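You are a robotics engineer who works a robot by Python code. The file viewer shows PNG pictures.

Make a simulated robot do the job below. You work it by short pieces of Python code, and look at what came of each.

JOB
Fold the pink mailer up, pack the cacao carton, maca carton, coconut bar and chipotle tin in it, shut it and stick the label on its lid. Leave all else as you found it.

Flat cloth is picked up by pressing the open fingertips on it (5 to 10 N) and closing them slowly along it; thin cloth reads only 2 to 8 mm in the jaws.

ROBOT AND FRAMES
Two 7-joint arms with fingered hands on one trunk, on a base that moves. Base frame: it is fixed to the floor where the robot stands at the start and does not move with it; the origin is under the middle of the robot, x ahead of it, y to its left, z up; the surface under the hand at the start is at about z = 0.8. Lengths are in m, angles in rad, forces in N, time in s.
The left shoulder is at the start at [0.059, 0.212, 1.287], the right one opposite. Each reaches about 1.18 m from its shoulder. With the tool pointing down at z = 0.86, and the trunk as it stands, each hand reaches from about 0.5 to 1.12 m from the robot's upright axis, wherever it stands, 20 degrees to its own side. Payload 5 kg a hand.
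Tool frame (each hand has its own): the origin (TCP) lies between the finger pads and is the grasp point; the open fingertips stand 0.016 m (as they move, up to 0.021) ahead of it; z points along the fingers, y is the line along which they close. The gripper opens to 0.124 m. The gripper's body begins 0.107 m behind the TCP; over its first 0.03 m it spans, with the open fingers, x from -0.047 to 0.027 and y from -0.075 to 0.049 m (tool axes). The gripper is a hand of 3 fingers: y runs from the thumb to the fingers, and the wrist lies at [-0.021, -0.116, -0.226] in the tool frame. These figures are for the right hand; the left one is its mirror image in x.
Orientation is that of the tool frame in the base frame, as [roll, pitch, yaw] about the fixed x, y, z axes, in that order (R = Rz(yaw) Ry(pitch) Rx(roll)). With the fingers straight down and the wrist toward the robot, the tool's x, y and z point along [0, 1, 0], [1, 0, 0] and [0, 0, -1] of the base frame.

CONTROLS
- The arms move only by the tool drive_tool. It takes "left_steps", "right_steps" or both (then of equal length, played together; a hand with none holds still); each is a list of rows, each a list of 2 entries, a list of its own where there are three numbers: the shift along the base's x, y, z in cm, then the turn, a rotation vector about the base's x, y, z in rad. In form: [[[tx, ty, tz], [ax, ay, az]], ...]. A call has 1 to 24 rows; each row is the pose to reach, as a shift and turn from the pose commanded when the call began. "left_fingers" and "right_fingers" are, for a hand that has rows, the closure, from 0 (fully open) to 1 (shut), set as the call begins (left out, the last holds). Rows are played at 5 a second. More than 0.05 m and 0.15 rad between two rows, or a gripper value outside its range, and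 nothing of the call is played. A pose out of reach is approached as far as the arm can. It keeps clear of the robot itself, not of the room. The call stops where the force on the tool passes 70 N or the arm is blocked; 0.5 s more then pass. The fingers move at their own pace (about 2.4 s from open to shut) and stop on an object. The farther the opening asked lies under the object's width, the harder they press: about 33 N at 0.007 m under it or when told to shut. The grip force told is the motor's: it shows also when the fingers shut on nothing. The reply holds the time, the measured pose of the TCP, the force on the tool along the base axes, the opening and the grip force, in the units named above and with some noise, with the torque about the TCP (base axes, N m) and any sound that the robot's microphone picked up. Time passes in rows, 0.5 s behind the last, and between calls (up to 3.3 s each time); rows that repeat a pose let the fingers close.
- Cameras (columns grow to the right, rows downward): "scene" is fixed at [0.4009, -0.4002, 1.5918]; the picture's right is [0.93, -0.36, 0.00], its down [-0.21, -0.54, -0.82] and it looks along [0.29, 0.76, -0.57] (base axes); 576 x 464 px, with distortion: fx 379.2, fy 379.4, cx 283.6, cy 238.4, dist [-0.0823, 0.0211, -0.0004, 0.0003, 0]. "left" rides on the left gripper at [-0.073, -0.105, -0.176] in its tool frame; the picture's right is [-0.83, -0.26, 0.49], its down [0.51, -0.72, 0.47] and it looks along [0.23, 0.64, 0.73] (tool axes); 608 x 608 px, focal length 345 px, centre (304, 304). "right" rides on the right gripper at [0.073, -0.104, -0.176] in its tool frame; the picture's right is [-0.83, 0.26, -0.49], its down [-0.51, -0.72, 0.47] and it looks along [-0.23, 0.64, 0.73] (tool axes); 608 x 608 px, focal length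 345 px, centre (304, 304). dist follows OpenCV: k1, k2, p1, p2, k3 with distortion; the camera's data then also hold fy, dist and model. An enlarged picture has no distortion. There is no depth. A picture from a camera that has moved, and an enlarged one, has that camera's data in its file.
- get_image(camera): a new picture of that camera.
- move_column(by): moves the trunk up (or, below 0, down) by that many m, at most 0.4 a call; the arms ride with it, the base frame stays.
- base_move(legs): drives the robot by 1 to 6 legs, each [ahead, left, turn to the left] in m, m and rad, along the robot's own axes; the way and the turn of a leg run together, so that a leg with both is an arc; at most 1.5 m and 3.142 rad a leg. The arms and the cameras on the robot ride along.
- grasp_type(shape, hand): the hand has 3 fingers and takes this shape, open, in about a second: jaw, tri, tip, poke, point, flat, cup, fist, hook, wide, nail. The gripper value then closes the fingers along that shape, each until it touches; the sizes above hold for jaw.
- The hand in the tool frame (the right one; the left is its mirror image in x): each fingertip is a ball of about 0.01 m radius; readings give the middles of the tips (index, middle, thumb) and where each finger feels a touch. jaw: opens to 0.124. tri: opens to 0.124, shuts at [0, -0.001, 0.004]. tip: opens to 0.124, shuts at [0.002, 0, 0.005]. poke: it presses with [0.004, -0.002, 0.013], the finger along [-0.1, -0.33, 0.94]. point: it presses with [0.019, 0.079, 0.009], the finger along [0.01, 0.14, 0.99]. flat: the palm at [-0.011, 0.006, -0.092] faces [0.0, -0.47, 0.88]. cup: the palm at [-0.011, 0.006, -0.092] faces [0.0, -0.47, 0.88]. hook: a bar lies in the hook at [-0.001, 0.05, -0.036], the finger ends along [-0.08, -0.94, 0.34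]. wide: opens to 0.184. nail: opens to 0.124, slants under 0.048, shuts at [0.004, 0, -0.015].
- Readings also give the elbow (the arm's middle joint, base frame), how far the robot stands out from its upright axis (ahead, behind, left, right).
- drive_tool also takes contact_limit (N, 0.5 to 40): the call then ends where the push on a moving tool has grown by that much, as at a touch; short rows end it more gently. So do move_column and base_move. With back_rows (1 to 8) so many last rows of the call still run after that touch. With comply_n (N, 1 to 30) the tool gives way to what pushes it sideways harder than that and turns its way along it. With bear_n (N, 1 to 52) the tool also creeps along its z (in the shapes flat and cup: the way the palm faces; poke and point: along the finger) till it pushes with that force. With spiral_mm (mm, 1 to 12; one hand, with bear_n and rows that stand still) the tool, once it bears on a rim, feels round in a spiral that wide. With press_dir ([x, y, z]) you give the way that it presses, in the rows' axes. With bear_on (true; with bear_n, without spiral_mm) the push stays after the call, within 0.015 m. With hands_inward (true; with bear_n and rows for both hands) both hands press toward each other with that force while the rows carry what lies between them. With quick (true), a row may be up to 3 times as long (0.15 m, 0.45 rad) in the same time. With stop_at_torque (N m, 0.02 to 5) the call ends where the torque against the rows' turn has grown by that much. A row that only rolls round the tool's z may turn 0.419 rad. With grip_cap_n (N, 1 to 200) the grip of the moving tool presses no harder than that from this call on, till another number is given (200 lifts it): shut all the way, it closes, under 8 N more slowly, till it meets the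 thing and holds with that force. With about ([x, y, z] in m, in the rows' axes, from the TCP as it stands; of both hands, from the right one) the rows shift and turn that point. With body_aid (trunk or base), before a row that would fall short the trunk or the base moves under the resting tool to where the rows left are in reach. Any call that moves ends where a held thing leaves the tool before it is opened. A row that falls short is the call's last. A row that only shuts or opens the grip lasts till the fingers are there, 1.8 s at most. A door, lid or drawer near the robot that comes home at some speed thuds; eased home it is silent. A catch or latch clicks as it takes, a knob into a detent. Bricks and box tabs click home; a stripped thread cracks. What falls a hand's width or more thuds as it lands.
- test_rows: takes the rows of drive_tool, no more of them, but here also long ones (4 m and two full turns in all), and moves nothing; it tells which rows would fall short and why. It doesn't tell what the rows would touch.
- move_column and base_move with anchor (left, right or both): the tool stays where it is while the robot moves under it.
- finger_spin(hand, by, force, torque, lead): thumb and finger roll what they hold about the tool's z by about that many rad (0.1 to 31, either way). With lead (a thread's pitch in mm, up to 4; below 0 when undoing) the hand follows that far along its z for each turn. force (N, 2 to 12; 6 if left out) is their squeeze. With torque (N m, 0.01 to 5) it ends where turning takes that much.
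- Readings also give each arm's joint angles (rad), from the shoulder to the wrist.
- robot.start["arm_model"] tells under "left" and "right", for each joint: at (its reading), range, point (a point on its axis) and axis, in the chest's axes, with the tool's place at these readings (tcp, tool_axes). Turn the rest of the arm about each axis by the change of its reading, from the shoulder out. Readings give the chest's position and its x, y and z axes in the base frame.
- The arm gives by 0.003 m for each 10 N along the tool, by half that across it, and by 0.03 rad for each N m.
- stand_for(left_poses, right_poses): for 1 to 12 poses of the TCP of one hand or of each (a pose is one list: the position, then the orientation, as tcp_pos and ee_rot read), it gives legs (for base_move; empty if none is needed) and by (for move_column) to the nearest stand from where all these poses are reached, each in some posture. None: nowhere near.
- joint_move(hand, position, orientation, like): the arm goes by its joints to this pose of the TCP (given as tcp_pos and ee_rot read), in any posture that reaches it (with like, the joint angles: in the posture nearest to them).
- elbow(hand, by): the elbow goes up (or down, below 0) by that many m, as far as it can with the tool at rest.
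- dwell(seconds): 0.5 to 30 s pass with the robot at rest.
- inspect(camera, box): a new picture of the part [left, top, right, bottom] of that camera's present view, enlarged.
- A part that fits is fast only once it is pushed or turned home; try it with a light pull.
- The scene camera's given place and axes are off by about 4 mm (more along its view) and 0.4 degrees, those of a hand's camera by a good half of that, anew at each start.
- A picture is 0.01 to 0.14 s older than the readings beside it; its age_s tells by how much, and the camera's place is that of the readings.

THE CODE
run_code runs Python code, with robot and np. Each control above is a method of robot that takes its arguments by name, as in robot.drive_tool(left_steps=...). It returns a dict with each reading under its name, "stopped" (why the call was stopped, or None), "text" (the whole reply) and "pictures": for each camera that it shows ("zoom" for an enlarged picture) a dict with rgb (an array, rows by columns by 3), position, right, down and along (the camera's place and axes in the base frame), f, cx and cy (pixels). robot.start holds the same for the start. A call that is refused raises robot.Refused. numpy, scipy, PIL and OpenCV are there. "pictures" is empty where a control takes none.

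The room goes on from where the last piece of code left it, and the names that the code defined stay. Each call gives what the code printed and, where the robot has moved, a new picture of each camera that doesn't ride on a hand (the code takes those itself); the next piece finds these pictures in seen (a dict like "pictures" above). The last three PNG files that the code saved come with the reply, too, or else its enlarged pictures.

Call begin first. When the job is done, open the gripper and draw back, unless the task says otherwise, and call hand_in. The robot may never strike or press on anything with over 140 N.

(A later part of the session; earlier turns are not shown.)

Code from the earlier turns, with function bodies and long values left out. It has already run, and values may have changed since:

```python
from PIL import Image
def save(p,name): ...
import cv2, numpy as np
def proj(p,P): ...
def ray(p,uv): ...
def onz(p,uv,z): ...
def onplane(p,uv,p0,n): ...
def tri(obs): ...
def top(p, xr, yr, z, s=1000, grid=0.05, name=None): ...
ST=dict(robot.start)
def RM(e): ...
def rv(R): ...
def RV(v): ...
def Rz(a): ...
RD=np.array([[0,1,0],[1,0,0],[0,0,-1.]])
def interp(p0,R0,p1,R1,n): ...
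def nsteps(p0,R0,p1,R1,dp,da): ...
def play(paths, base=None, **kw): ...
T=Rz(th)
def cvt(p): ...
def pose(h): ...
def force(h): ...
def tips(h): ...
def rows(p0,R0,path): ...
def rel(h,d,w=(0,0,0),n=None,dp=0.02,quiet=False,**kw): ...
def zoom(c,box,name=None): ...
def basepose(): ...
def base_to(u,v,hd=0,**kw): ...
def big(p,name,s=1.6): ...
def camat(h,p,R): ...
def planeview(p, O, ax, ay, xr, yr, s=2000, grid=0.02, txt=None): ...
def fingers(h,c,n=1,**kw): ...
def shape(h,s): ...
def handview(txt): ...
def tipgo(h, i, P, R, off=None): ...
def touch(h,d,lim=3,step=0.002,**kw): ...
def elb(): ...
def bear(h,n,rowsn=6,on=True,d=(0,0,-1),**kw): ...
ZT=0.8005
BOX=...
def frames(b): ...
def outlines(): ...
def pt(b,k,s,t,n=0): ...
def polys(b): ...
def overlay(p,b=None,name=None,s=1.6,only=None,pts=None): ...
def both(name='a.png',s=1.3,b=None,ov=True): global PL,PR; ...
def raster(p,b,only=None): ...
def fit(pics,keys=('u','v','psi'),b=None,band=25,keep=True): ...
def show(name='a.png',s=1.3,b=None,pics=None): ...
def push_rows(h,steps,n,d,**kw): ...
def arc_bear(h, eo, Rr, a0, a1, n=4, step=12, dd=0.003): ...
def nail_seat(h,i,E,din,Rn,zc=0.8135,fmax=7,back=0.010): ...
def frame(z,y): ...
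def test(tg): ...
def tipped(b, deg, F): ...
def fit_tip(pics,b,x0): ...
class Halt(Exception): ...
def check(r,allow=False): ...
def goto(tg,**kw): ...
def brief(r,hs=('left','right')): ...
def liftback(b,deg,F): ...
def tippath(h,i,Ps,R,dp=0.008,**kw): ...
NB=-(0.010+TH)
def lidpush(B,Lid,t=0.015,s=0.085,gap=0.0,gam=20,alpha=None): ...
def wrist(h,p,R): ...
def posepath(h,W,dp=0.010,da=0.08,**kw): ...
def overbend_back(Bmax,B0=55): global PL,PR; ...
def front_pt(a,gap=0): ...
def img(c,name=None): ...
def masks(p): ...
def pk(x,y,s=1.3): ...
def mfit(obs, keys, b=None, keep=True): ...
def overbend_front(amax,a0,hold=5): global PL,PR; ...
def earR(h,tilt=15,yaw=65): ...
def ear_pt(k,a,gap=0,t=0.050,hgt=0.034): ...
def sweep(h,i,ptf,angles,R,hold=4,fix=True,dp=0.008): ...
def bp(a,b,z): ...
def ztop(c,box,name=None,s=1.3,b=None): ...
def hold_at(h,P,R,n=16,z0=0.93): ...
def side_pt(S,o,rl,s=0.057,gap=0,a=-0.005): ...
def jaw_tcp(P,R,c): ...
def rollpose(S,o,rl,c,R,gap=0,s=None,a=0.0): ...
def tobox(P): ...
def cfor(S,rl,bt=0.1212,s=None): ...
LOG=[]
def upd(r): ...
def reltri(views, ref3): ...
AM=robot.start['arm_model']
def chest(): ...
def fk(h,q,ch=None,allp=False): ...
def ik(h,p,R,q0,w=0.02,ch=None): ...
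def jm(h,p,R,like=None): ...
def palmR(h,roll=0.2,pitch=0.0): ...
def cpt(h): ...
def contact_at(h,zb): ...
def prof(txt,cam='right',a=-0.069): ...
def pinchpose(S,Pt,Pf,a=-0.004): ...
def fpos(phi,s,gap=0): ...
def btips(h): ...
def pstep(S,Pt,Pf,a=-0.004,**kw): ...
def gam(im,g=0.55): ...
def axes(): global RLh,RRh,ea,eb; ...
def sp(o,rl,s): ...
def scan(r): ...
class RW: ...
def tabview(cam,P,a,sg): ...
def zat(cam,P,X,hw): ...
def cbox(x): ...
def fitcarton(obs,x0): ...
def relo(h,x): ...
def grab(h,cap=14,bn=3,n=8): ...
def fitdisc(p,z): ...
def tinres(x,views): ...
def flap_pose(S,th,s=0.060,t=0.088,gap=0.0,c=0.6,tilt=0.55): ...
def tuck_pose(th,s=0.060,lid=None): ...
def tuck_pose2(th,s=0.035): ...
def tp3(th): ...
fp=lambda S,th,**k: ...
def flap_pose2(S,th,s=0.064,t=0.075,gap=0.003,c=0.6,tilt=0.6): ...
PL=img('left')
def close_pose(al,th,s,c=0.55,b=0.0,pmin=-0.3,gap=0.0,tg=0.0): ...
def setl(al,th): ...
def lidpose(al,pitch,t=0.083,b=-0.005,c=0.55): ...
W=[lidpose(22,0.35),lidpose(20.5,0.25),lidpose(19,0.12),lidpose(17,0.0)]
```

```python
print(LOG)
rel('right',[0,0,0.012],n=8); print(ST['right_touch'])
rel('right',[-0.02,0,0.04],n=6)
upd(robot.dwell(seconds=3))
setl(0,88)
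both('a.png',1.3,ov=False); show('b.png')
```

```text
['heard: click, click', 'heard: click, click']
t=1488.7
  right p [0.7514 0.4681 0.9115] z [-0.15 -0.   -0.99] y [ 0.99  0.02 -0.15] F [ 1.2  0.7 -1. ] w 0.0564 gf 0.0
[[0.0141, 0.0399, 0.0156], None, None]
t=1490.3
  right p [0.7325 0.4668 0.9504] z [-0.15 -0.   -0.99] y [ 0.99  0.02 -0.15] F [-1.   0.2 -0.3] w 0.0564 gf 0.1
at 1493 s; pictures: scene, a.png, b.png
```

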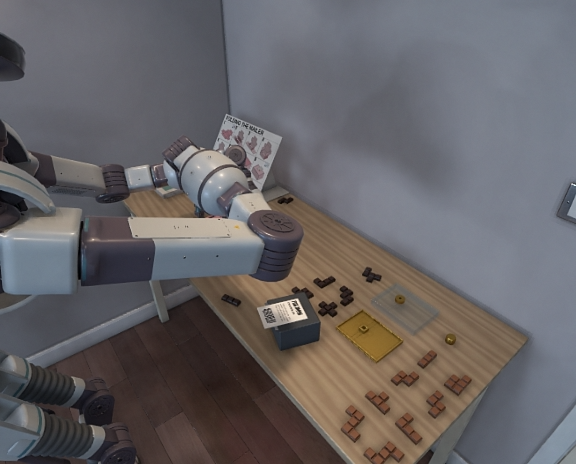

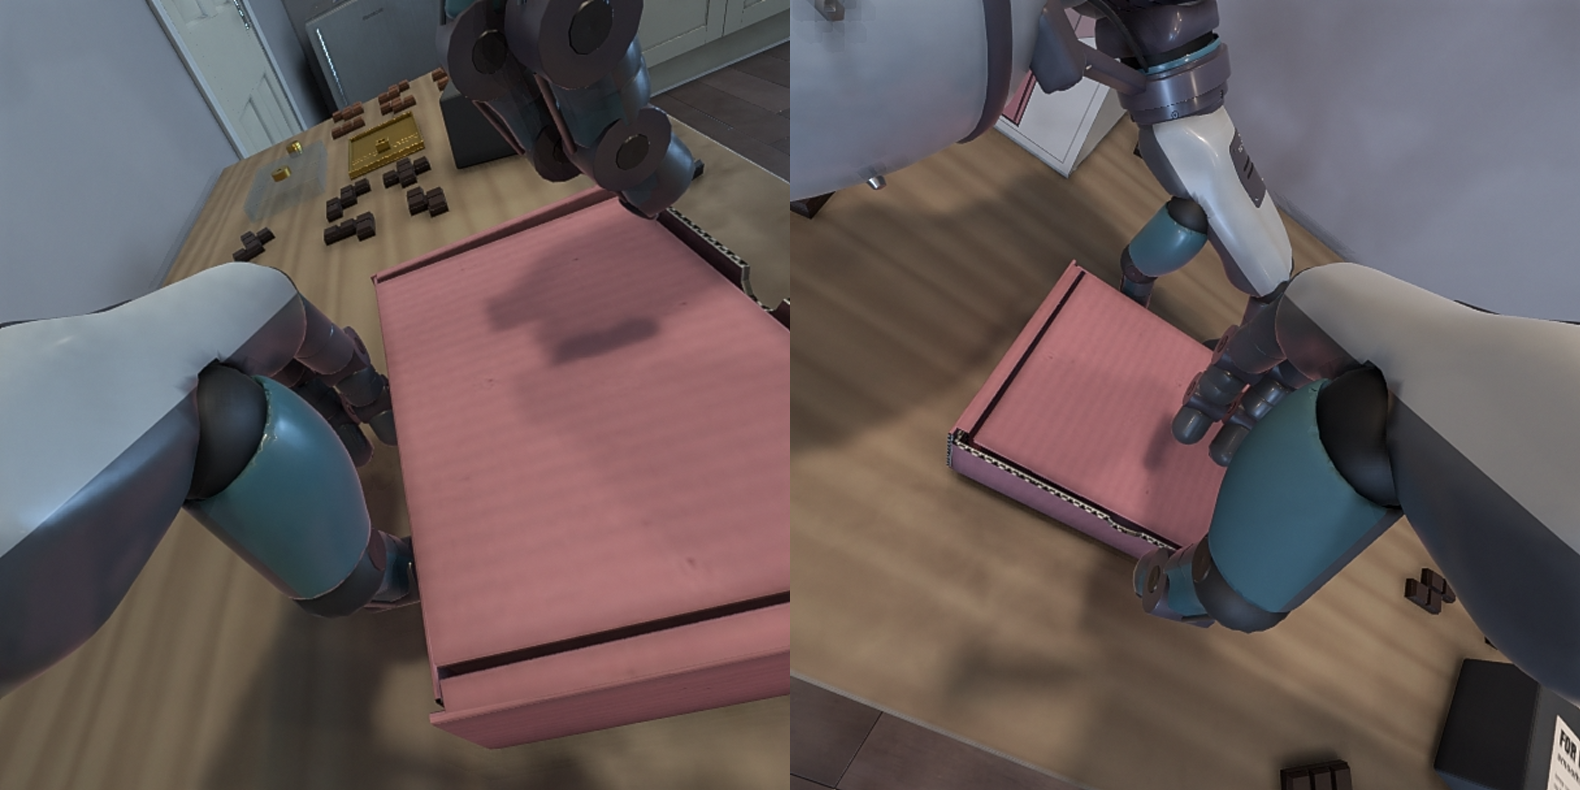

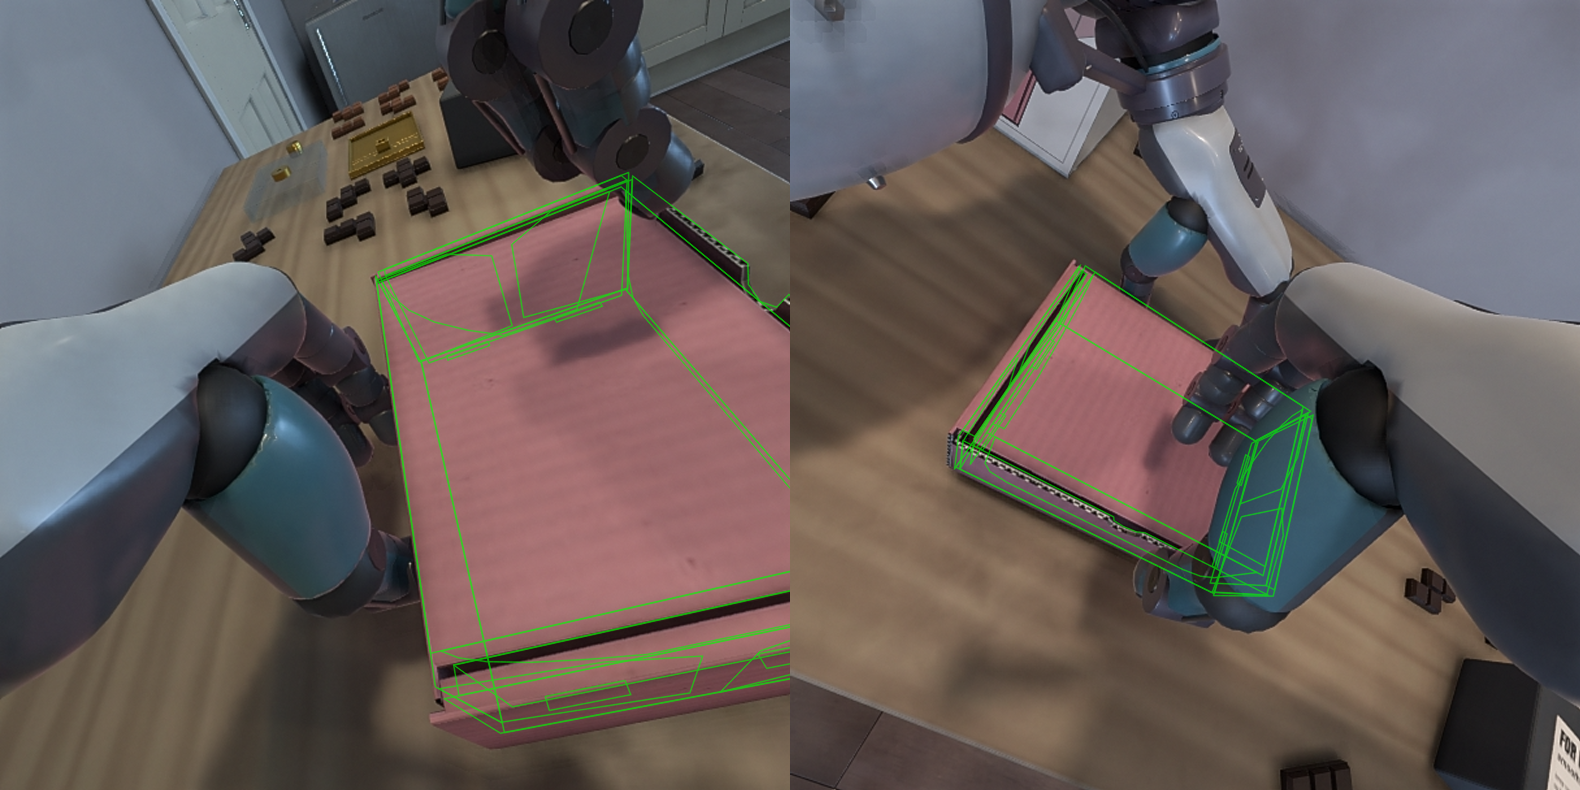

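```python
ea=Rz(BOX['psi'])@np.array([1,0,0]); eb=Rz(BOX['psi'])@np.array([0,1,0])
rel('left',ea*0.012,n=4); print(ST['left_touch'])
rel('right',[-0.02,-0.04,0.06],n=5)
rel('left',[0,0.02,0.07],n=8,contact_limit=5)
rel('left',[-0.06,0.10,0.06],n=8)
print(pose('left'),ST['left_elbow'],ST['left_joint angles'])
print(pose('right'),ST['right_joint angles'])
both('a.png',1.3,ov=False)
```

```text
t=1494.4
  left p [0.8986 0.4868 0.8406] z [-0.17 -0.13 -0.98] y [ 0.15 -0.98  0.11] F [-0.   0.2 -0.2] w 0.0497 gf 0.1
[None, None, [-0.0088, -0.0372, 0.0054]]
t=1495.9
  right p [0.7107 0.4271 1.011 ] z [-0.15 -0.   -0.99] y [ 0.99  0.02 -0.15] F [-0.  -0.7 -0.4] w 0.0564 gf 0.1
t=1499.3
  left p [0.9003 0.5042 0.9091] z [-0.17 -0.13 -0.98] y [ 0.15 -0.98  0.11] F [-0.  -0.8 -0.5] w 0.0497 gf 0.0
t=1501.5
  left p [0.8399 0.6078 0.9695] z [-0.17 -0.13 -0.98] y [ 0.15 -0.98  0.11] F [-0.6 -0.  -0.2] w 0.0497 gf 0.0
(array([0.8399, 0.6078, 0.9695]), array([[ 0.973 ,  0.1509, -0.1747],
       [ 0.1285, -0.9827, -0.1334],
       [-0.1918,  0.1073, -0.9755]])) [0.1908, 0.9574, 1.0744] [1.262, 0.789, -0.623, 1.421, 1.761, -1.599, -0.93]
(array([0.711 , 0.4274, 1.0109]), array([[-0.0205,  0.9886, -0.149 ],
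       [ 0.9998,  0.0203, -0.0031],
       [ 0.    , -0.149 , -0.9888]])) [1.719, 0.372, -1.375, 2.049, 0.895, -1.766, 1.52]
at 1502 s; pictures: scene, a.png
```

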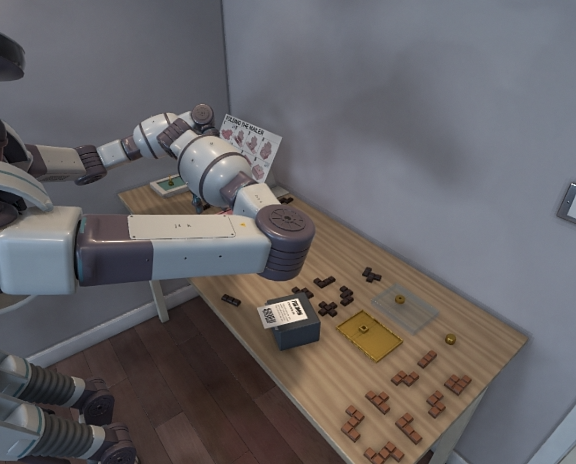

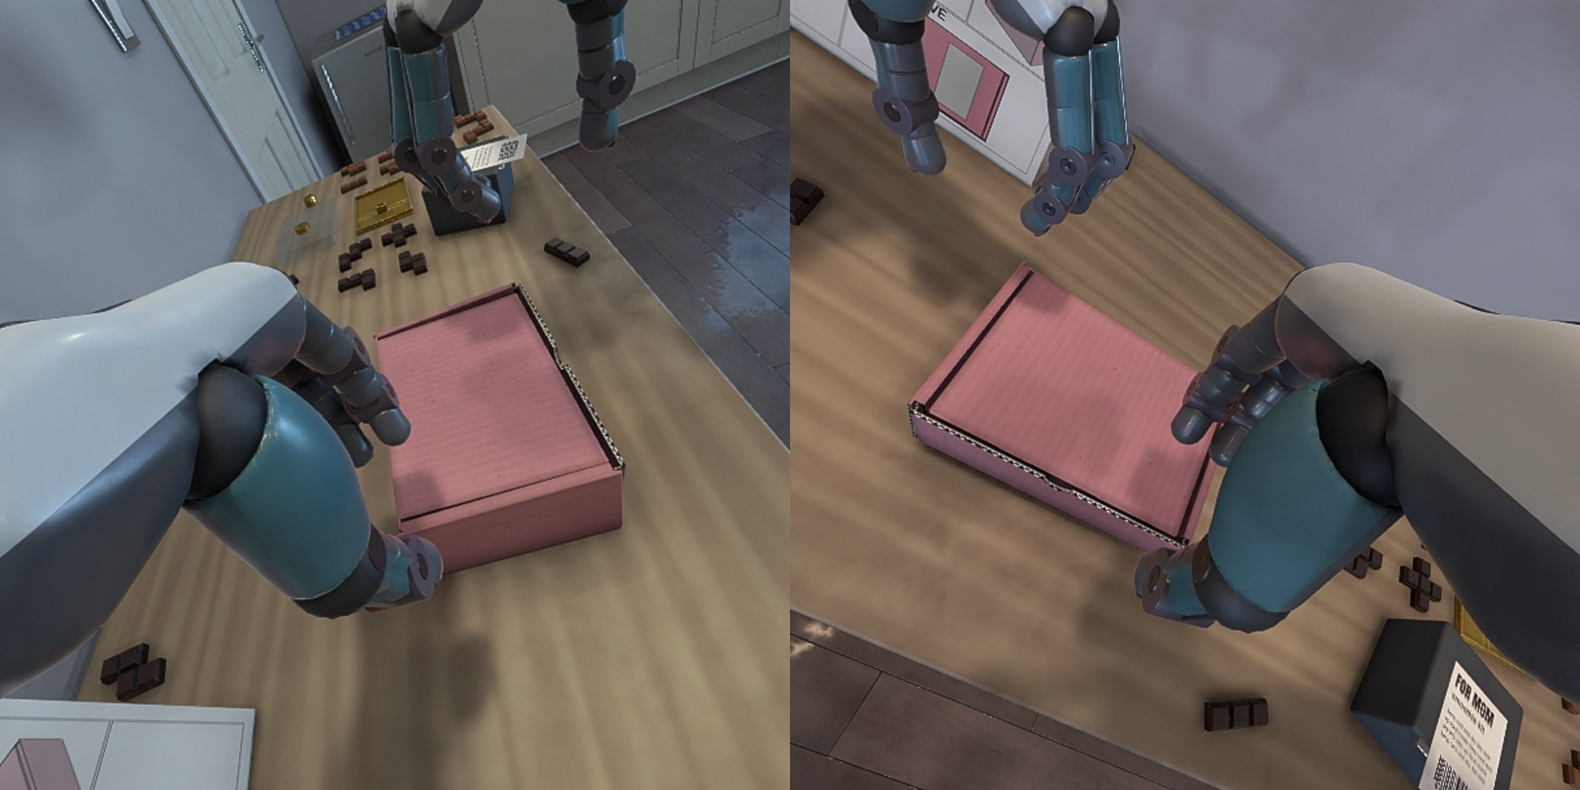

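```python
S=img('scene')
zs=zoom('scene',[245,280,335,355],'s.png')
zl=zoom('left',[320,85,425,190])
zr=zoom('right',[420,440,588,608])
Image.fromarray(np.hstack([zl['rgb'],zr['rgb']])).save('a.png')
print(zl['rgb'].shape,zr['rgb'].shape,zs['rgb'].shape)
```

```text
(608, 608, 3) (608, 608, 3) (461, 576, 3)
at 1502 s; pictures: s.png, a.png
```

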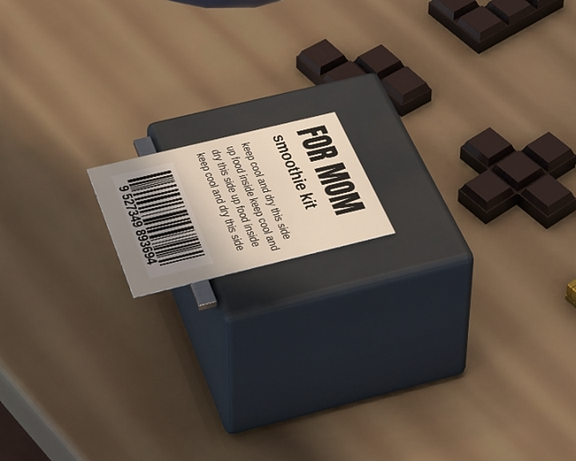

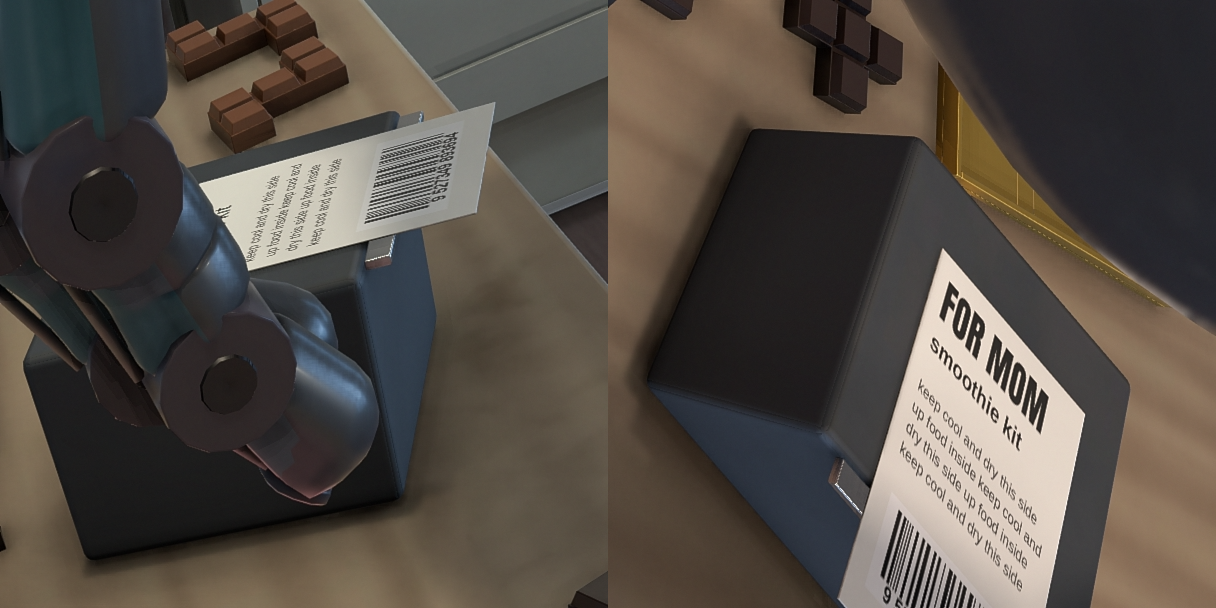

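```python
FLc=tri([(zs,(333,112)),(zr,(336,248))]); FRc=tri([(zs,(395,233)),(zr,(477,413))])
NLc=tri([(zs,(87,168)),(zl,(478,212))]); NRc=tri([(zs,(134,297)),(zl,(495,102))])
for x in (FLc,FRc,NLc,NRc): print(x)
print('bar',tri([(zs,(134,141)),(zl,(389,256)),(zr,(228,478))]))
for z in (0.875,0.88,0.885):
    print(z,[np.round(onz(zs,q,z),4) for q in ((333,112),(395,233),(87,168),(134,297))])
print('disp base',onz(zs,(230,433),ZT),onz(zs,(465,374),ZT),onz(zr,(40,385),ZT),onz(zr,(145,130),ZT),onz(zl,(400,498),ZT),onz(zl,(88,558),ZT))
```

```text
(array([0.7533, 0.0595, 0.8759]), [2.7782316199459345, 3.58409890382025])
(array([ 0.7273, -0.0119,  0.8761]), [2.3158881375450693, 2.8071578100087087])
(array([0.6475, 0.0985, 0.8753]), [1.6692073650826942, 2.1667366759243065])
(array([0.6215, 0.0273, 0.8754]), [2.489531057016688, 2.915110717853047])
bar (array([0.6748, 0.1003, 0.874 ]), [3.869335605513583, 3.7261250478637615, 1.9816305791570497])
0.875 [array([0.7524, 0.0598, 0.875 ]), array([ 0.7268, -0.0113,  0.875 ]), array([0.647 , 0.0989, 0.875 ]), array([0.6207, 0.0277, 0.875 ])]
0.88 [array([0.749 , 0.0559, 0.88  ]), array([ 0.7236, -0.0147,  0.88  ]), array([0.6443, 0.0947, 0.88  ]), array([0.6183, 0.0241, 0.88  ])]
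0.885 [array([0.7456, 0.052 , 0.885 ]), array([ 0.7204, -0.0181,  0.885 ]), array([0.6417, 0.0905, 0.885 ]), array([0.6158, 0.0204, 0.885 ])]
disp base [ 0.6459 -0.0027  0.8005] [ 0.7449 -0.0407  0.8005] [0.6844 0.1041 0.8005] [0.7858 0.0686 0.8005] [0.6874 0.1048 0.8005] [0.7882 0.0663 0.8005]
at 1502 s; pictures: none, as the robot has not moved
```

```python
print(np.round(AM['right']['range'],2)); print(np.round(AM['right']['at'],2))
print(basepose())
Rl=Rz(-0.5)@RV([0,-0.3,0])@RD
W=[(np.array([0.70,0.72,1.04]),Rz(-1.0)@RV([0,-0.15,0])@RD),(np.array([0.66,0.76,1.04]),Rl)]
print(test({'left':W})['text'])
```

```text
[[-1.15  2.97]
 [-0.4   2.57]
 [-2.57  2.57]
 [ 0.03  2.51]
 [-2.86  2.86]
 [-2.01  2.01]
 [-3.    3.  ]]
[ 0.93  0.07 -0.75  2.13 -0.03 -2.    0.74]
(np.float64(0.11808295661203946), np.float64(0.3157736932642731), -59.698)
every row is in reach
left fingertips at the last pose, as now bent (base frame): [[0.44, 0.902, 1.045], [0.445, 0.926, 1.045], [0.376, 0.924, 1.025]]
every row is in reach
left fingertips at the last pose, as now bent (base frame): [[0.44, 0.902, 1.045], [0.445, 0.926, 1.045], [0.376, 0.924, 1.025]]
at 1502 s; pictures: scene
```

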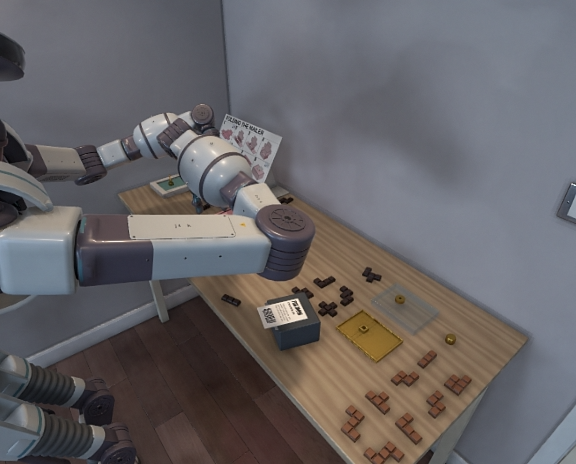

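```python
print(T, np.arctan2(T[1,0],T[0,0]))
for W1 in W:
    posepath('left',[W1],dp=0.015,da=0.07,contact_limit=8); print(T.T@np.array(ST['left_elbow']),ST['left_joint angles'])
both('a.png',1.3,ov=False)
```

```text
[[ 0.9563 -0.2924  0.    ]
 [ 0.2924  0.9563  0.    ]
 [ 0.      0.      1.    ]] 0.29670597283903605
t=1509.7
  left p [0.6975 0.7163 1.0408] z [ 0.08 -0.12 -0.99] y [ 0.54 -0.83  0.15] F [-1.1  0.5 -0.2] w 0.0497 gf 0.1
[0.2215 1.0093 1.2467] [0.623, 1.503, -0.244, 1.997, 1.995, -0.925, -0.728]
t=1512.5
  left p [0.6634 0.7612 1.039 ] z [ 0.26 -0.14 -0.95] y [ 0.84 -0.46  0.3 ] F [-0.4 -0.3  0. ] w 0.0497 gf 0.0
[0.1529 0.9812 1.4428] [0.726, 1.963, -0.745, 2.206, 2.382, -0.124, -0.778]
at 1513 s; pictures: scene, a.png
```

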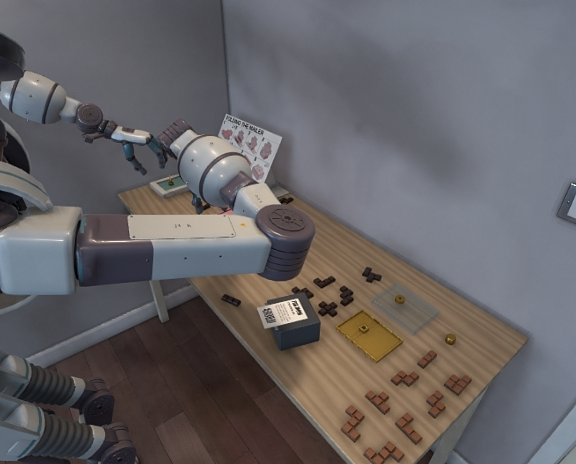

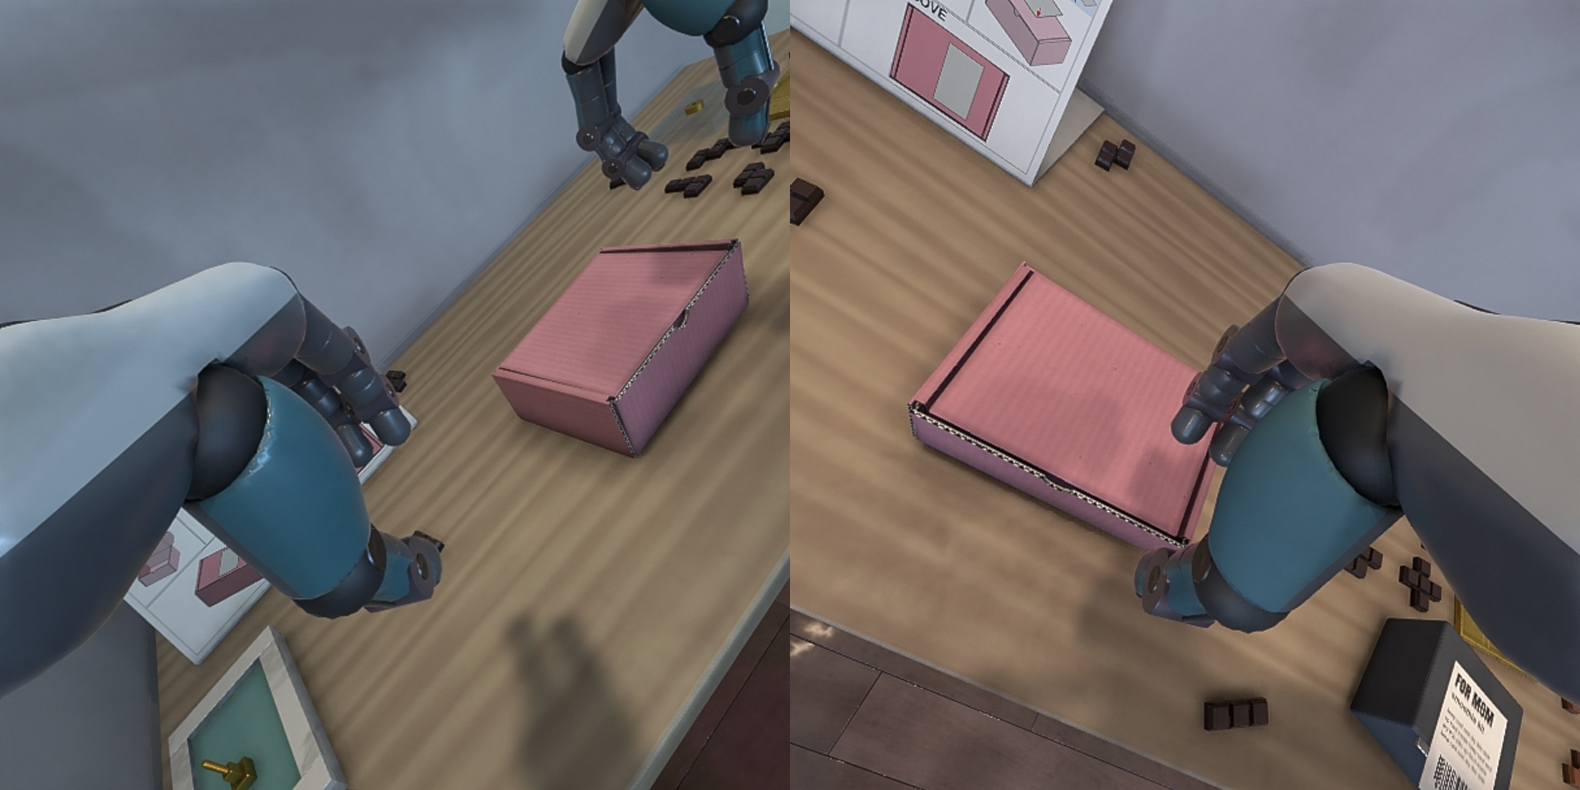

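```python
def basepose():
    x,y,hd=ST['robot x, y, heading']; q=T.T@np.array([x,y,0]); return q[0],q[1],hd-np.arctan2(T[1,0],T[0,0])
print(basepose())
posepath('right',[(np.array([0.76,0.45,1.03]),Rz(0.1)@RV([0,-0.35,0])@RD)],dp=0.015,da=0.07,contact_limit=8)
print(ST['right_joint angles'])
PR=img('right','r.png')
```

```text
(np.float64(0.11805371944156717), np.float64(0.31567806278867677), np.float64(0.005294027160963943))
t=1515.3
  right p [0.7619 0.4493 1.0284] z [ 0.34  0.03 -0.94] y [0.93 0.1  0.34] F [-0.1 -0.5  0.1] w 0.0564 gf 0.1
[1.758, 0.368, -1.552, 2.142, 0.367, -1.686, 1.571]
at 1515 s; pictures: scene, r.png
```

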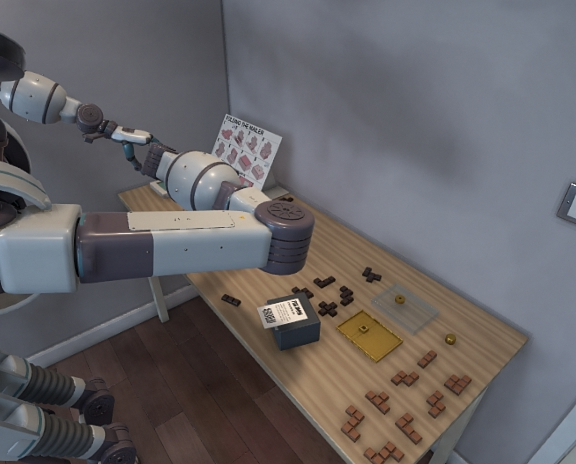

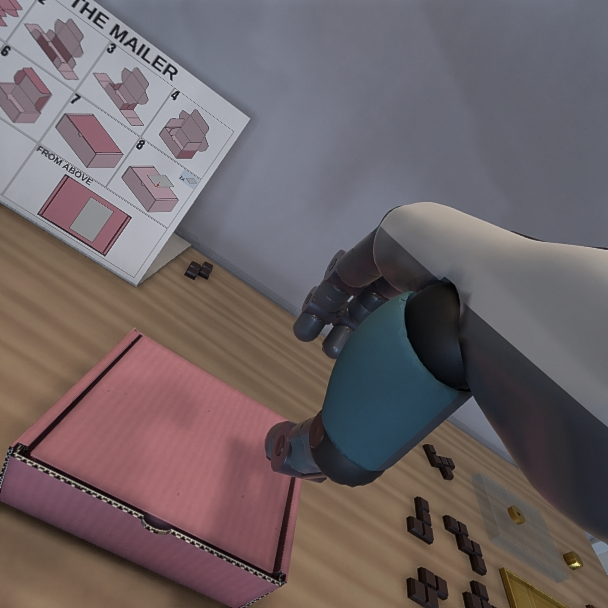

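```python
z1=zoom('right',[25,140,150,265],'z1.png'); z2=zoom('right',[108,125,213,230],'z2.png')
```

```text
at 1515 s; pictures: z1.png, z2.png
```

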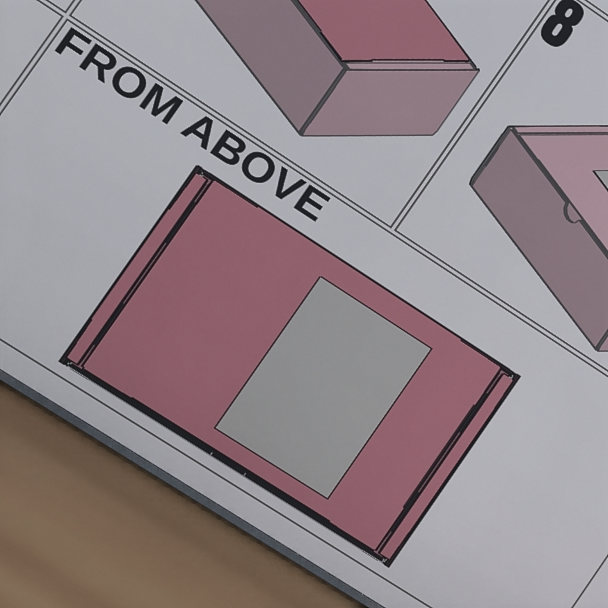

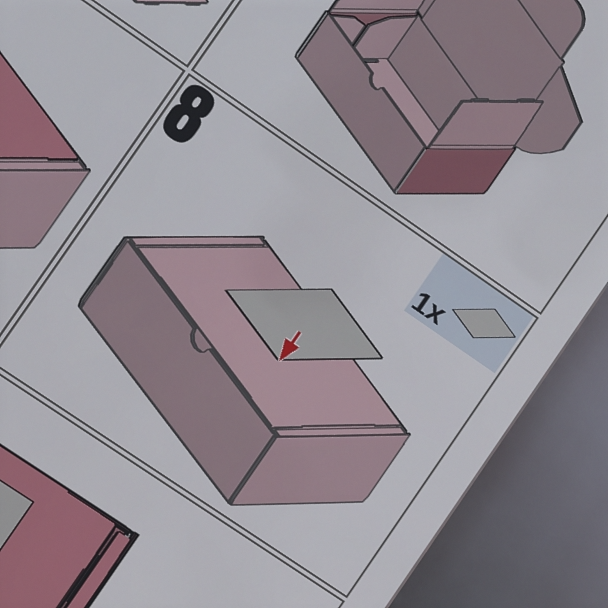

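```python
H=cv2.getPerspectiveTransform(np.float32([(197,166),(520,376),(388,566),(59,361)]),np.float32([(0.073,0.1095),(0.073,-0.1095),(-0.073,-0.1095),(-0.073,0.1095)]))
q=cv2.perspectiveTransform(np.float32([[(320,277),(431,349),(329,498),(215,428)]]),H)[0]; print(q,q.mean(0))
LA=np.radians(-20.3); la=np.array([np.cos(LA),np.sin(LA),0]); LN=np.array([0.6345,0.0629,0.8757])
def hor(yaw,tilt,up):
    z=np.array([np.cos(yaw)*np.cos(tilt),np.sin(yaw)*np.cos(tilt),-np.sin(tilt)]); return frame(z,[0,0,up])
c0,C0=chest(); print(c0,C0)
rng=np.random.default_rng(0)
def sols(h,p,R,ch,n=25):
    lo,hi=np.array(AM[h]['range']).T; out=[]
    for i in range(n):
        q,e=ik(h,p,R,lo+(hi-lo)*rng.uniform(0.1,0.9,7),w=0.01,ch=ch)
        if e<0.01: out.append(q)
    return out
for h in ('right','left'):
  for up in (1,-1):
    for du,dv in ((-0.2,-0.1),(-0.3,-0.1)) if h=='right' else ((-0.2,-0.3),(-0.3,-0.3)):
        ch=(c0+np.array([du,dv,0]),C0)
        Ss=sols(h,LN+la*0.007,hor(LA,0,up),ch,16)
        lo,hi=np.array(AM[h]['range']).T
        Ss.sort(key=lambda q:-np.minimum(q-lo,hi-q).min())
        print(h,up,du,dv,len(Ss))
        for q in Ss[:3]: print('    ',np.round(q,2),np.round(fk(h,q,ch,True)[2][3],2))
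```

```text
[[ 0.0568  0.0177]
 [ 0.0567 -0.058 ]
 [-0.0564 -0.0589]
 [-0.0572  0.0172]] [-0.     -0.0205]
[0.1628 0.319  1.2892] [[ 0.9183 -0.0049  0.3959]
 [ 0.0045  1.      0.0019]
 [-0.3959  0.      0.9183]]
right 1 -0.2 -0.1 8
     [ 0.39  0.1  -0.34  1.61  0.79  0.93 -0.94] [ 0.01 -0.03  0.8 ]
     [ 0.82  0.55 -1.15  1.61 -1.63 -1.53  1.92] [ 0.17 -0.22  0.9 ]
     [ 1.2   0.6  -1.71  1.61  1.83  1.88 -1.19] [ 0.28 -0.23  0.99]
right 1 -0.3 -0.1 8
     [ 0.79  0.37 -0.85  1.37 -1.8  -1.27  2.05] [ 0.08 -0.14  0.87]
     [ 0.63  0.16 -0.46  1.37  0.95  1.01 -0.96] [ 0.02 -0.05  0.82]
     [ 0.62  0.14 -0.43  1.37 -2.23 -0.99  2.2 ] [ 0.01 -0.04  0.82]
right -1 -0.2 -0.1 15
     [ 0.54  0.11 -0.43  2.   -0.48 -1.39 -2.4 ] [ 0.08 -0.03  0.81]
     [ 0.73  0.4  -0.72  2.   -0.31 -1.54 -2.06] [ 0.15 -0.15  0.86]
     [ 1.55  0.66 -1.74  2.    0.18 -1.59 -1.26] [ 0.34 -0.26  1.11]
right -1 -0.3 -0.1 10
     [ 1.69  0.58 -1.83  1.75  0.3  -1.4  -1.26] [ 0.28 -0.22  1.15]
     [ 1.14  0.53 -1.1   1.75 -0.03 -1.47 -1.76] [ 0.18 -0.2   0.97]
     [ 0.83  0.28 -0.63  1.75  2.85  1.41  0.98] [ 0.1  -0.1   0.87]
left 1 -0.2 -0.3 11
     [ 0.76  0.56 -1.02  1.59  1.07  1.   -0.58] [0.14 0.46 0.89]
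     [ 0.45  0.24 -0.44  1.59  0.33  0.7  -0.11] [0.03 0.33 0.82]
     [ 0.42  0.17 -0.35  1.59  0.14  0.67  0.03] [0.02 0.3  0.81]
left 1 -0.3 -0.3 11
     [ 0.98  0.5  -1.15  1.34  1.15  1.04 -0.47] [0.13 0.43 0.92]
     [ 0.82  0.4  -0.85  1.34  0.87  0.89 -0.36] [0.08 0.4  0.88]
     [ 0.66  0.22 -0.48  1.34  0.36  0.74 -0.06] [0.03 0.32 0.83]
left -1 -0.2 -0.3 10
     [ 0.97  0.67 -1.05  2.05  0.13 -1.06 -2.24] [0.2  0.5  0.96]
     [ 1.04  0.69 -1.14  2.05  0.13 -1.05 -2.16] [0.22 0.51 0.98]
     [ 1.35  0.75 -1.51  2.05  0.11 -1.02 -1.87] [0.28 0.53 1.06]
left -1 -0.3 -0.3 7
     [ 1.43  0.67 -1.5   1.81  0.24 -0.87 -1.95] [0.22 0.5  1.08]
     [ 1.2   0.63 -1.2   1.81  0.25 -0.92 -2.2 ] [0.18 0.49 1.01]
     [ 1.16  0.62 -1.14  1.81  0.25 -0.93 -2.25] [0.17 0.48 0.99]
at 1515 s; pictures: none, as the robot has not moved
```

```python
PICK=(LN+la*0.007,hor(LA,0,1)); PLACE=(bp(-0.05,-0.0205,0.105),hor(BOX['psi'],0.27,1))
def chain(h,W,q,ch,n=12):
    out=[]; p0,R0=fk(h,q,ch)
    for p1,R1 in W:
        worst=0; mj=9
        for p,R in interp(p0,R0,p1,R1,n):
            q,e=ik(h,p,R,q,w=0.03,ch=ch); worst=max(worst,e); mj=min(mj,abs(q[5]))
        P=fk(h,q,ch,True)[2]
        print('  ',np.round(q,2),'err %.3f minj6 %.2f'%(worst,mj),'elbow',np.round(P[3],2),'wrist',np.round(P[5],2)); p0,R0=p1,R1
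    return q
for bu,bv in ((-0.03,0.25),(-0.10,0.25),(-0.10,0.33)):
    ch=(c0+np.array([bu-0.118,bv-0.316,0]),C0); print(bu,bv)
    chain('right',[(np.array([0.58,0.12,1.02]),hor(LA,0.6,1)),(LN-la*0.06+[0,0,0.06],PICK[1]),PICK,(PICK[0]+[0,0,0.08],PICK[1]),(PLACE[0]+[0,0,0.05],PLACE[1]),PLACE],np.array(ST['right_joint angles']),ch)
```

```text
-0.03 0.25
   [ 1.36  0.75 -1.6   2.39 -0.7  -2.    1.52] err 0.002 minj6 1.73 elbow [ 0.34 -0.26  1.06] wrist [0.34 0.19 1.05]
   [ 1.2   0.74 -1.79  1.96 -1.44 -2.    1.74] err 0.000 minj6 1.98 elbow [ 0.3  -0.25  1.01] wrist [0.36 0.14 0.82]
   [ 1.18  0.69 -1.76  1.72 -1.36 -1.94  1.94] err 0.000 minj6 1.94 elbow [ 0.3  -0.24  1.  ] wrist [0.42 0.12 0.76]
   [ 1.26  0.77 -1.73  1.9  -1.34 -1.91  1.82] err 0.000 minj6 1.91 elbow [ 0.31 -0.26  1.03] wrist [0.42 0.12 0.84]
   [ 1.37  0.18 -1.66  1.55 -1.   -1.52  1.79] err 0.000 minj6 1.52 elbow [ 0.42 -0.01  1.01] wrist [0.5  0.42 0.91]
   [ 1.32  0.15 -1.69  1.46 -1.04 -1.52  1.87] err 0.000 minj6 1.52 elbow [0.41 0.01 0.99] wrist [0.5  0.42 0.86]
-0.1 0.25
   [ 1.71  0.7  -1.88  2.25 -0.42 -2.    1.8 ] err 0.000 minj6 1.72 elbow [ 0.34 -0.24  1.17] wrist [0.34 0.19 1.05]
   [ 1.34  0.69 -1.86  1.84 -1.27 -2.    1.85] err 0.000 minj6 2.00 elbow [ 0.27 -0.23  1.04] wrist [0.36 0.14 0.82]
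   [ 1.31  0.63 -1.83  1.58 -1.21 -1.92  2.04] err 0.000 minj6 1.92 elbow [ 0.28 -0.21  1.02] wrist [0.42 0.12 0.76]
   [ 1.39  0.7  -1.82  1.76 -1.19 -1.9   1.93] err 0.000 minj6 1.90 elbow [ 0.28 -0.24  1.06] wrist [0.42 0.12 0.84]
   [ 1.48  0.13 -1.73  1.38 -0.89 -1.47  1.93] err 0.000 minj6 1.47 elbow [0.38 0.02 1.05] wrist [0.5  0.42 0.91]
   [ 1.43  0.1  -1.76  1.28 -0.93 -1.47  2.  ] err 0.000 minj6 1.47 elbow [0.37 0.03 1.03] wrist [0.5  0.42 0.86]
-0.1 0.33
   [ 1.7   0.9  -1.88  2.3  -0.47 -1.85  1.83] err 0.000 minj6 1.71 elbow [ 0.27 -0.23  1.18] wrist [0.34 0.19 1.05]
   [ 1.4   0.82 -1.94  1.86 -1.23 -2.    1.98] err 0.000 minj6 1.87 elbow [ 0.25 -0.2   1.08] wrist [0.36 0.14 0.82]
   [ 1.36  0.74 -1.91  1.6  -1.16 -1.93  2.16] err 0.000 minj6 1.93 elbow [ 0.27 -0.17  1.05] wrist [0.42 0.12 0.76]
   [ 1.45  0.83 -1.9   1.78 -1.15 -1.89  2.06] err 0.000 minj6 1.89 elbow [ 0.26 -0.21  1.1 ] wrist [0.42 0.12 0.84]
   [ 1.54  0.28 -1.81  1.52 -0.86 -1.5   1.98] err 0.000 minj6 1.50 elbow [0.39 0.03 1.07] wrist [0.5  0.42 0.91]
   [ 1.48  0.25 -1.83  1.42 -0.9  -1.5   2.05] err 0.000 minj6 1.50 elbow [0.38 0.04 1.05] wrist [0.5  0.42 0.86]
at 1515 s; pictures: none, as the robot has not moved
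```

```python
r=base_to(-0.055,0.27); print(r['text'][:200])
print(pose('left')[0],pose('right')[0])
W=[(np.array([0.60,0.66,1.04]),Rz(-0.8)@RV([0,-0.15,0])@RD),(np.array([0.74,0.60,1.02]),Rz(-1.1)@RV([0,-0.15,0])@RD)]
test({'left':W})
test({'right':[(np.array([0.56,0.14,1.02]),hor(LA,0.6,1)),(LN-la*0.08+[0,0,0.06],PICK[1])]})
```

```text
base [-0.0549  0.2714  0.0043] None
time_s: 1517.4
left_tcp_pos: [0.2571, 0.8303, 1.0401]
left_ee_rot: [2.84, -0.002, 1.366]
left_wrist_force: [0.5, 0.8, 0.1]
left_wrist_torque: [0.01, -0.02, 0.01]
left_grip_width: 0.0497
left_grasp_for
[0.4886 0.7189 1.0401] [0.5878 0.4062 1.0284]
every row is in reach
left fingertips at the last pose, as now bent (base frame): [[0.551, 0.758, 1.019], [0.569, 0.776, 1.019], [0.509, 0.814, 1.01]]
every row is in reach
right fingertips at the last pose, as now bent (base frame): [[0.514, 0.258, 0.973], [0.512, 0.233, 0.973], [0.512, 0.249, 0.897]]
at 1517 s; pictures: scene
```

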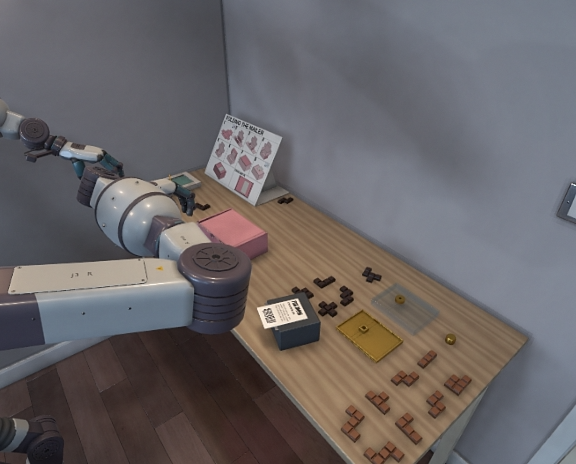

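```python
posepath('right',[(np.array([0.56,0.14,1.02]),hor(LA,0.6,1))],dp=0.02,da=0.08); print(ST['right_joint angles'],T.T@np.array(ST['right_elbow']))
posepath('right',[(LN-la*0.08+[0,0,0.06],PICK[1])],dp=0.02,da=0.08); print(ST['right_joint angles'],T.T@np.array(ST['right_elbow']))
for W1 in W:
    posepath('left',[W1],dp=0.02,da=0.08); print(T.T@np.array(ST['left_elbow']),ST['left_joint angles'])
both('a.png',1.3,ov=False)
```

```text
t=1520.8
  right p [0.5595 0.1387 1.0197] z [ 0.78 -0.29 -0.56] y [ 0.53 -0.19  0.83] F [-0.7  0.9 -0.4] w 0.0564 gf 0.0
[1.415, 0.749, -1.651, 2.379, -0.667, -2.014, 1.564] [ 0.3233 -0.2349  1.0778]
t=1522.9
  right p [0.5599 0.0907 0.9355] z [ 0.94 -0.34 -0.01] y [ 0.01 -0.    1.  ] F [-0.2  0.3  0.9] w 0.0564 gf 0.1
[0.878, 0.77, -1.381, 1.963, -1.578, -1.731, 1.754] [ 0.188  -0.2446  0.9587]
t=1525.3
  left p [0.601  0.6588 1.0388] z [ 0.11 -0.11 -0.99] y [ 0.69 -0.71  0.15] F [-0.1  0.3 -0.6] w 0.0497 gf 0.0
[0.1331 0.9258 1.422 ] [-0.15, 1.951, 0.248, 1.923, 2.361, -0.45, -0.789]
t=1527.5
  left p [0.738  0.5985 1.0204] z [ 0.07 -0.14 -0.99] y [ 0.45 -0.88  0.15] F [-0.8  0.1  0.8] w 0.0497 gf 0.0
[0.2878 0.8654 1.3687] [-0.785, 2.185, 0.867, 1.468, 2.625, -0.728, -1.187]
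at 1528 s; pictures: scene, a.png
```

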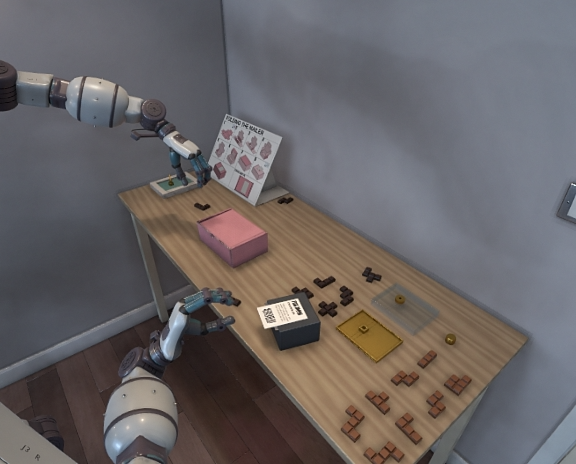

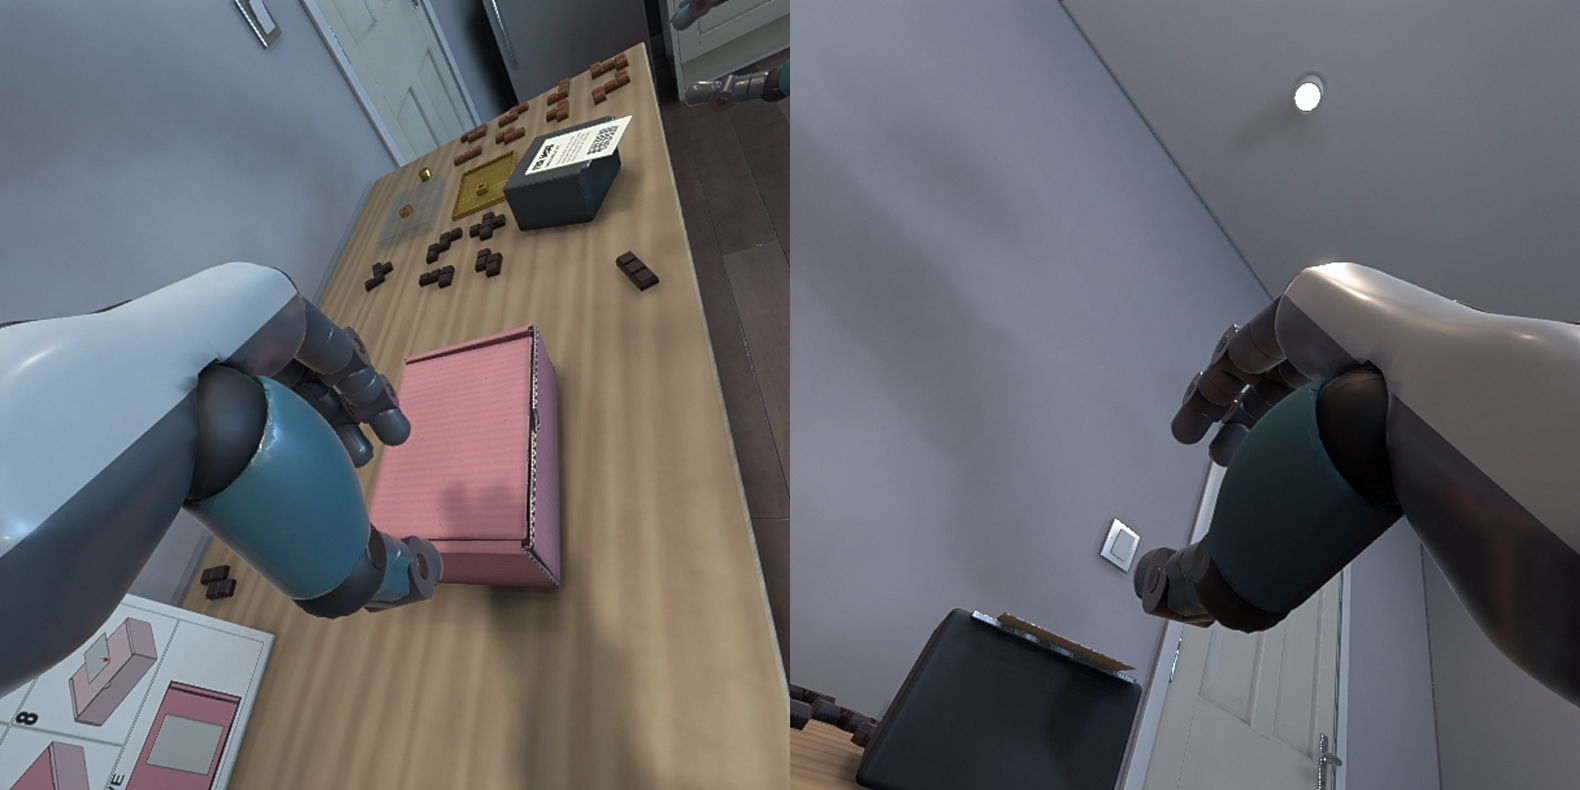

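```python
r=upd(robot.elbow(hand='left',by=-0.25)); print(T.T@np.array(ST['left_elbow']),ST['left_joint angles'],r['stopped'])
fingers('right',0.78,2)
posepath('right',[(LN-la*0.05+[0,0,0.0],PICK[1])],dp=0.01,da=0.08,contact_limit=4); print(ST['right_joint angles'],ST['right_fingertips'])
both('b.png',1.3,ov=False)
zr2=zat('right',PR,LN-la*0.01,100); zl2=zat('left',PL,LN-la*0.01,60)
cs=np.array([NLc[0],NRc[0],FLc[0],FRc[0]])
Image.fromarray(np.hstack([overlay(z,s=1.3,only=['none'],pts=np.vstack([cs,tips('right')])) for z in (zl2,zr2)])).save('a.png')
```

```text
[0.2763 0.8826 1.2826] [-1.145, 2.098, 1.421, 1.464, 2.229, -0.883, -0.962] None
t=1533.9
  right p [0.5871 0.0807 0.875 ] z [ 0.94 -0.35 -0.  ] y [ 0. -0.  1.] F [0.1 0.1 0.5] w 0.0277 gf 0.0
[0.862, 0.714, -1.374, 1.775, -1.576, -1.735, 1.885] [[0.0087, 0.0242, 0.0051], [-0.0153, 0.0226, 0.0048], [-0.0004, -0.0252, 0.0033]]
at 1534 s; pictures: scene, b.png, a.png
```

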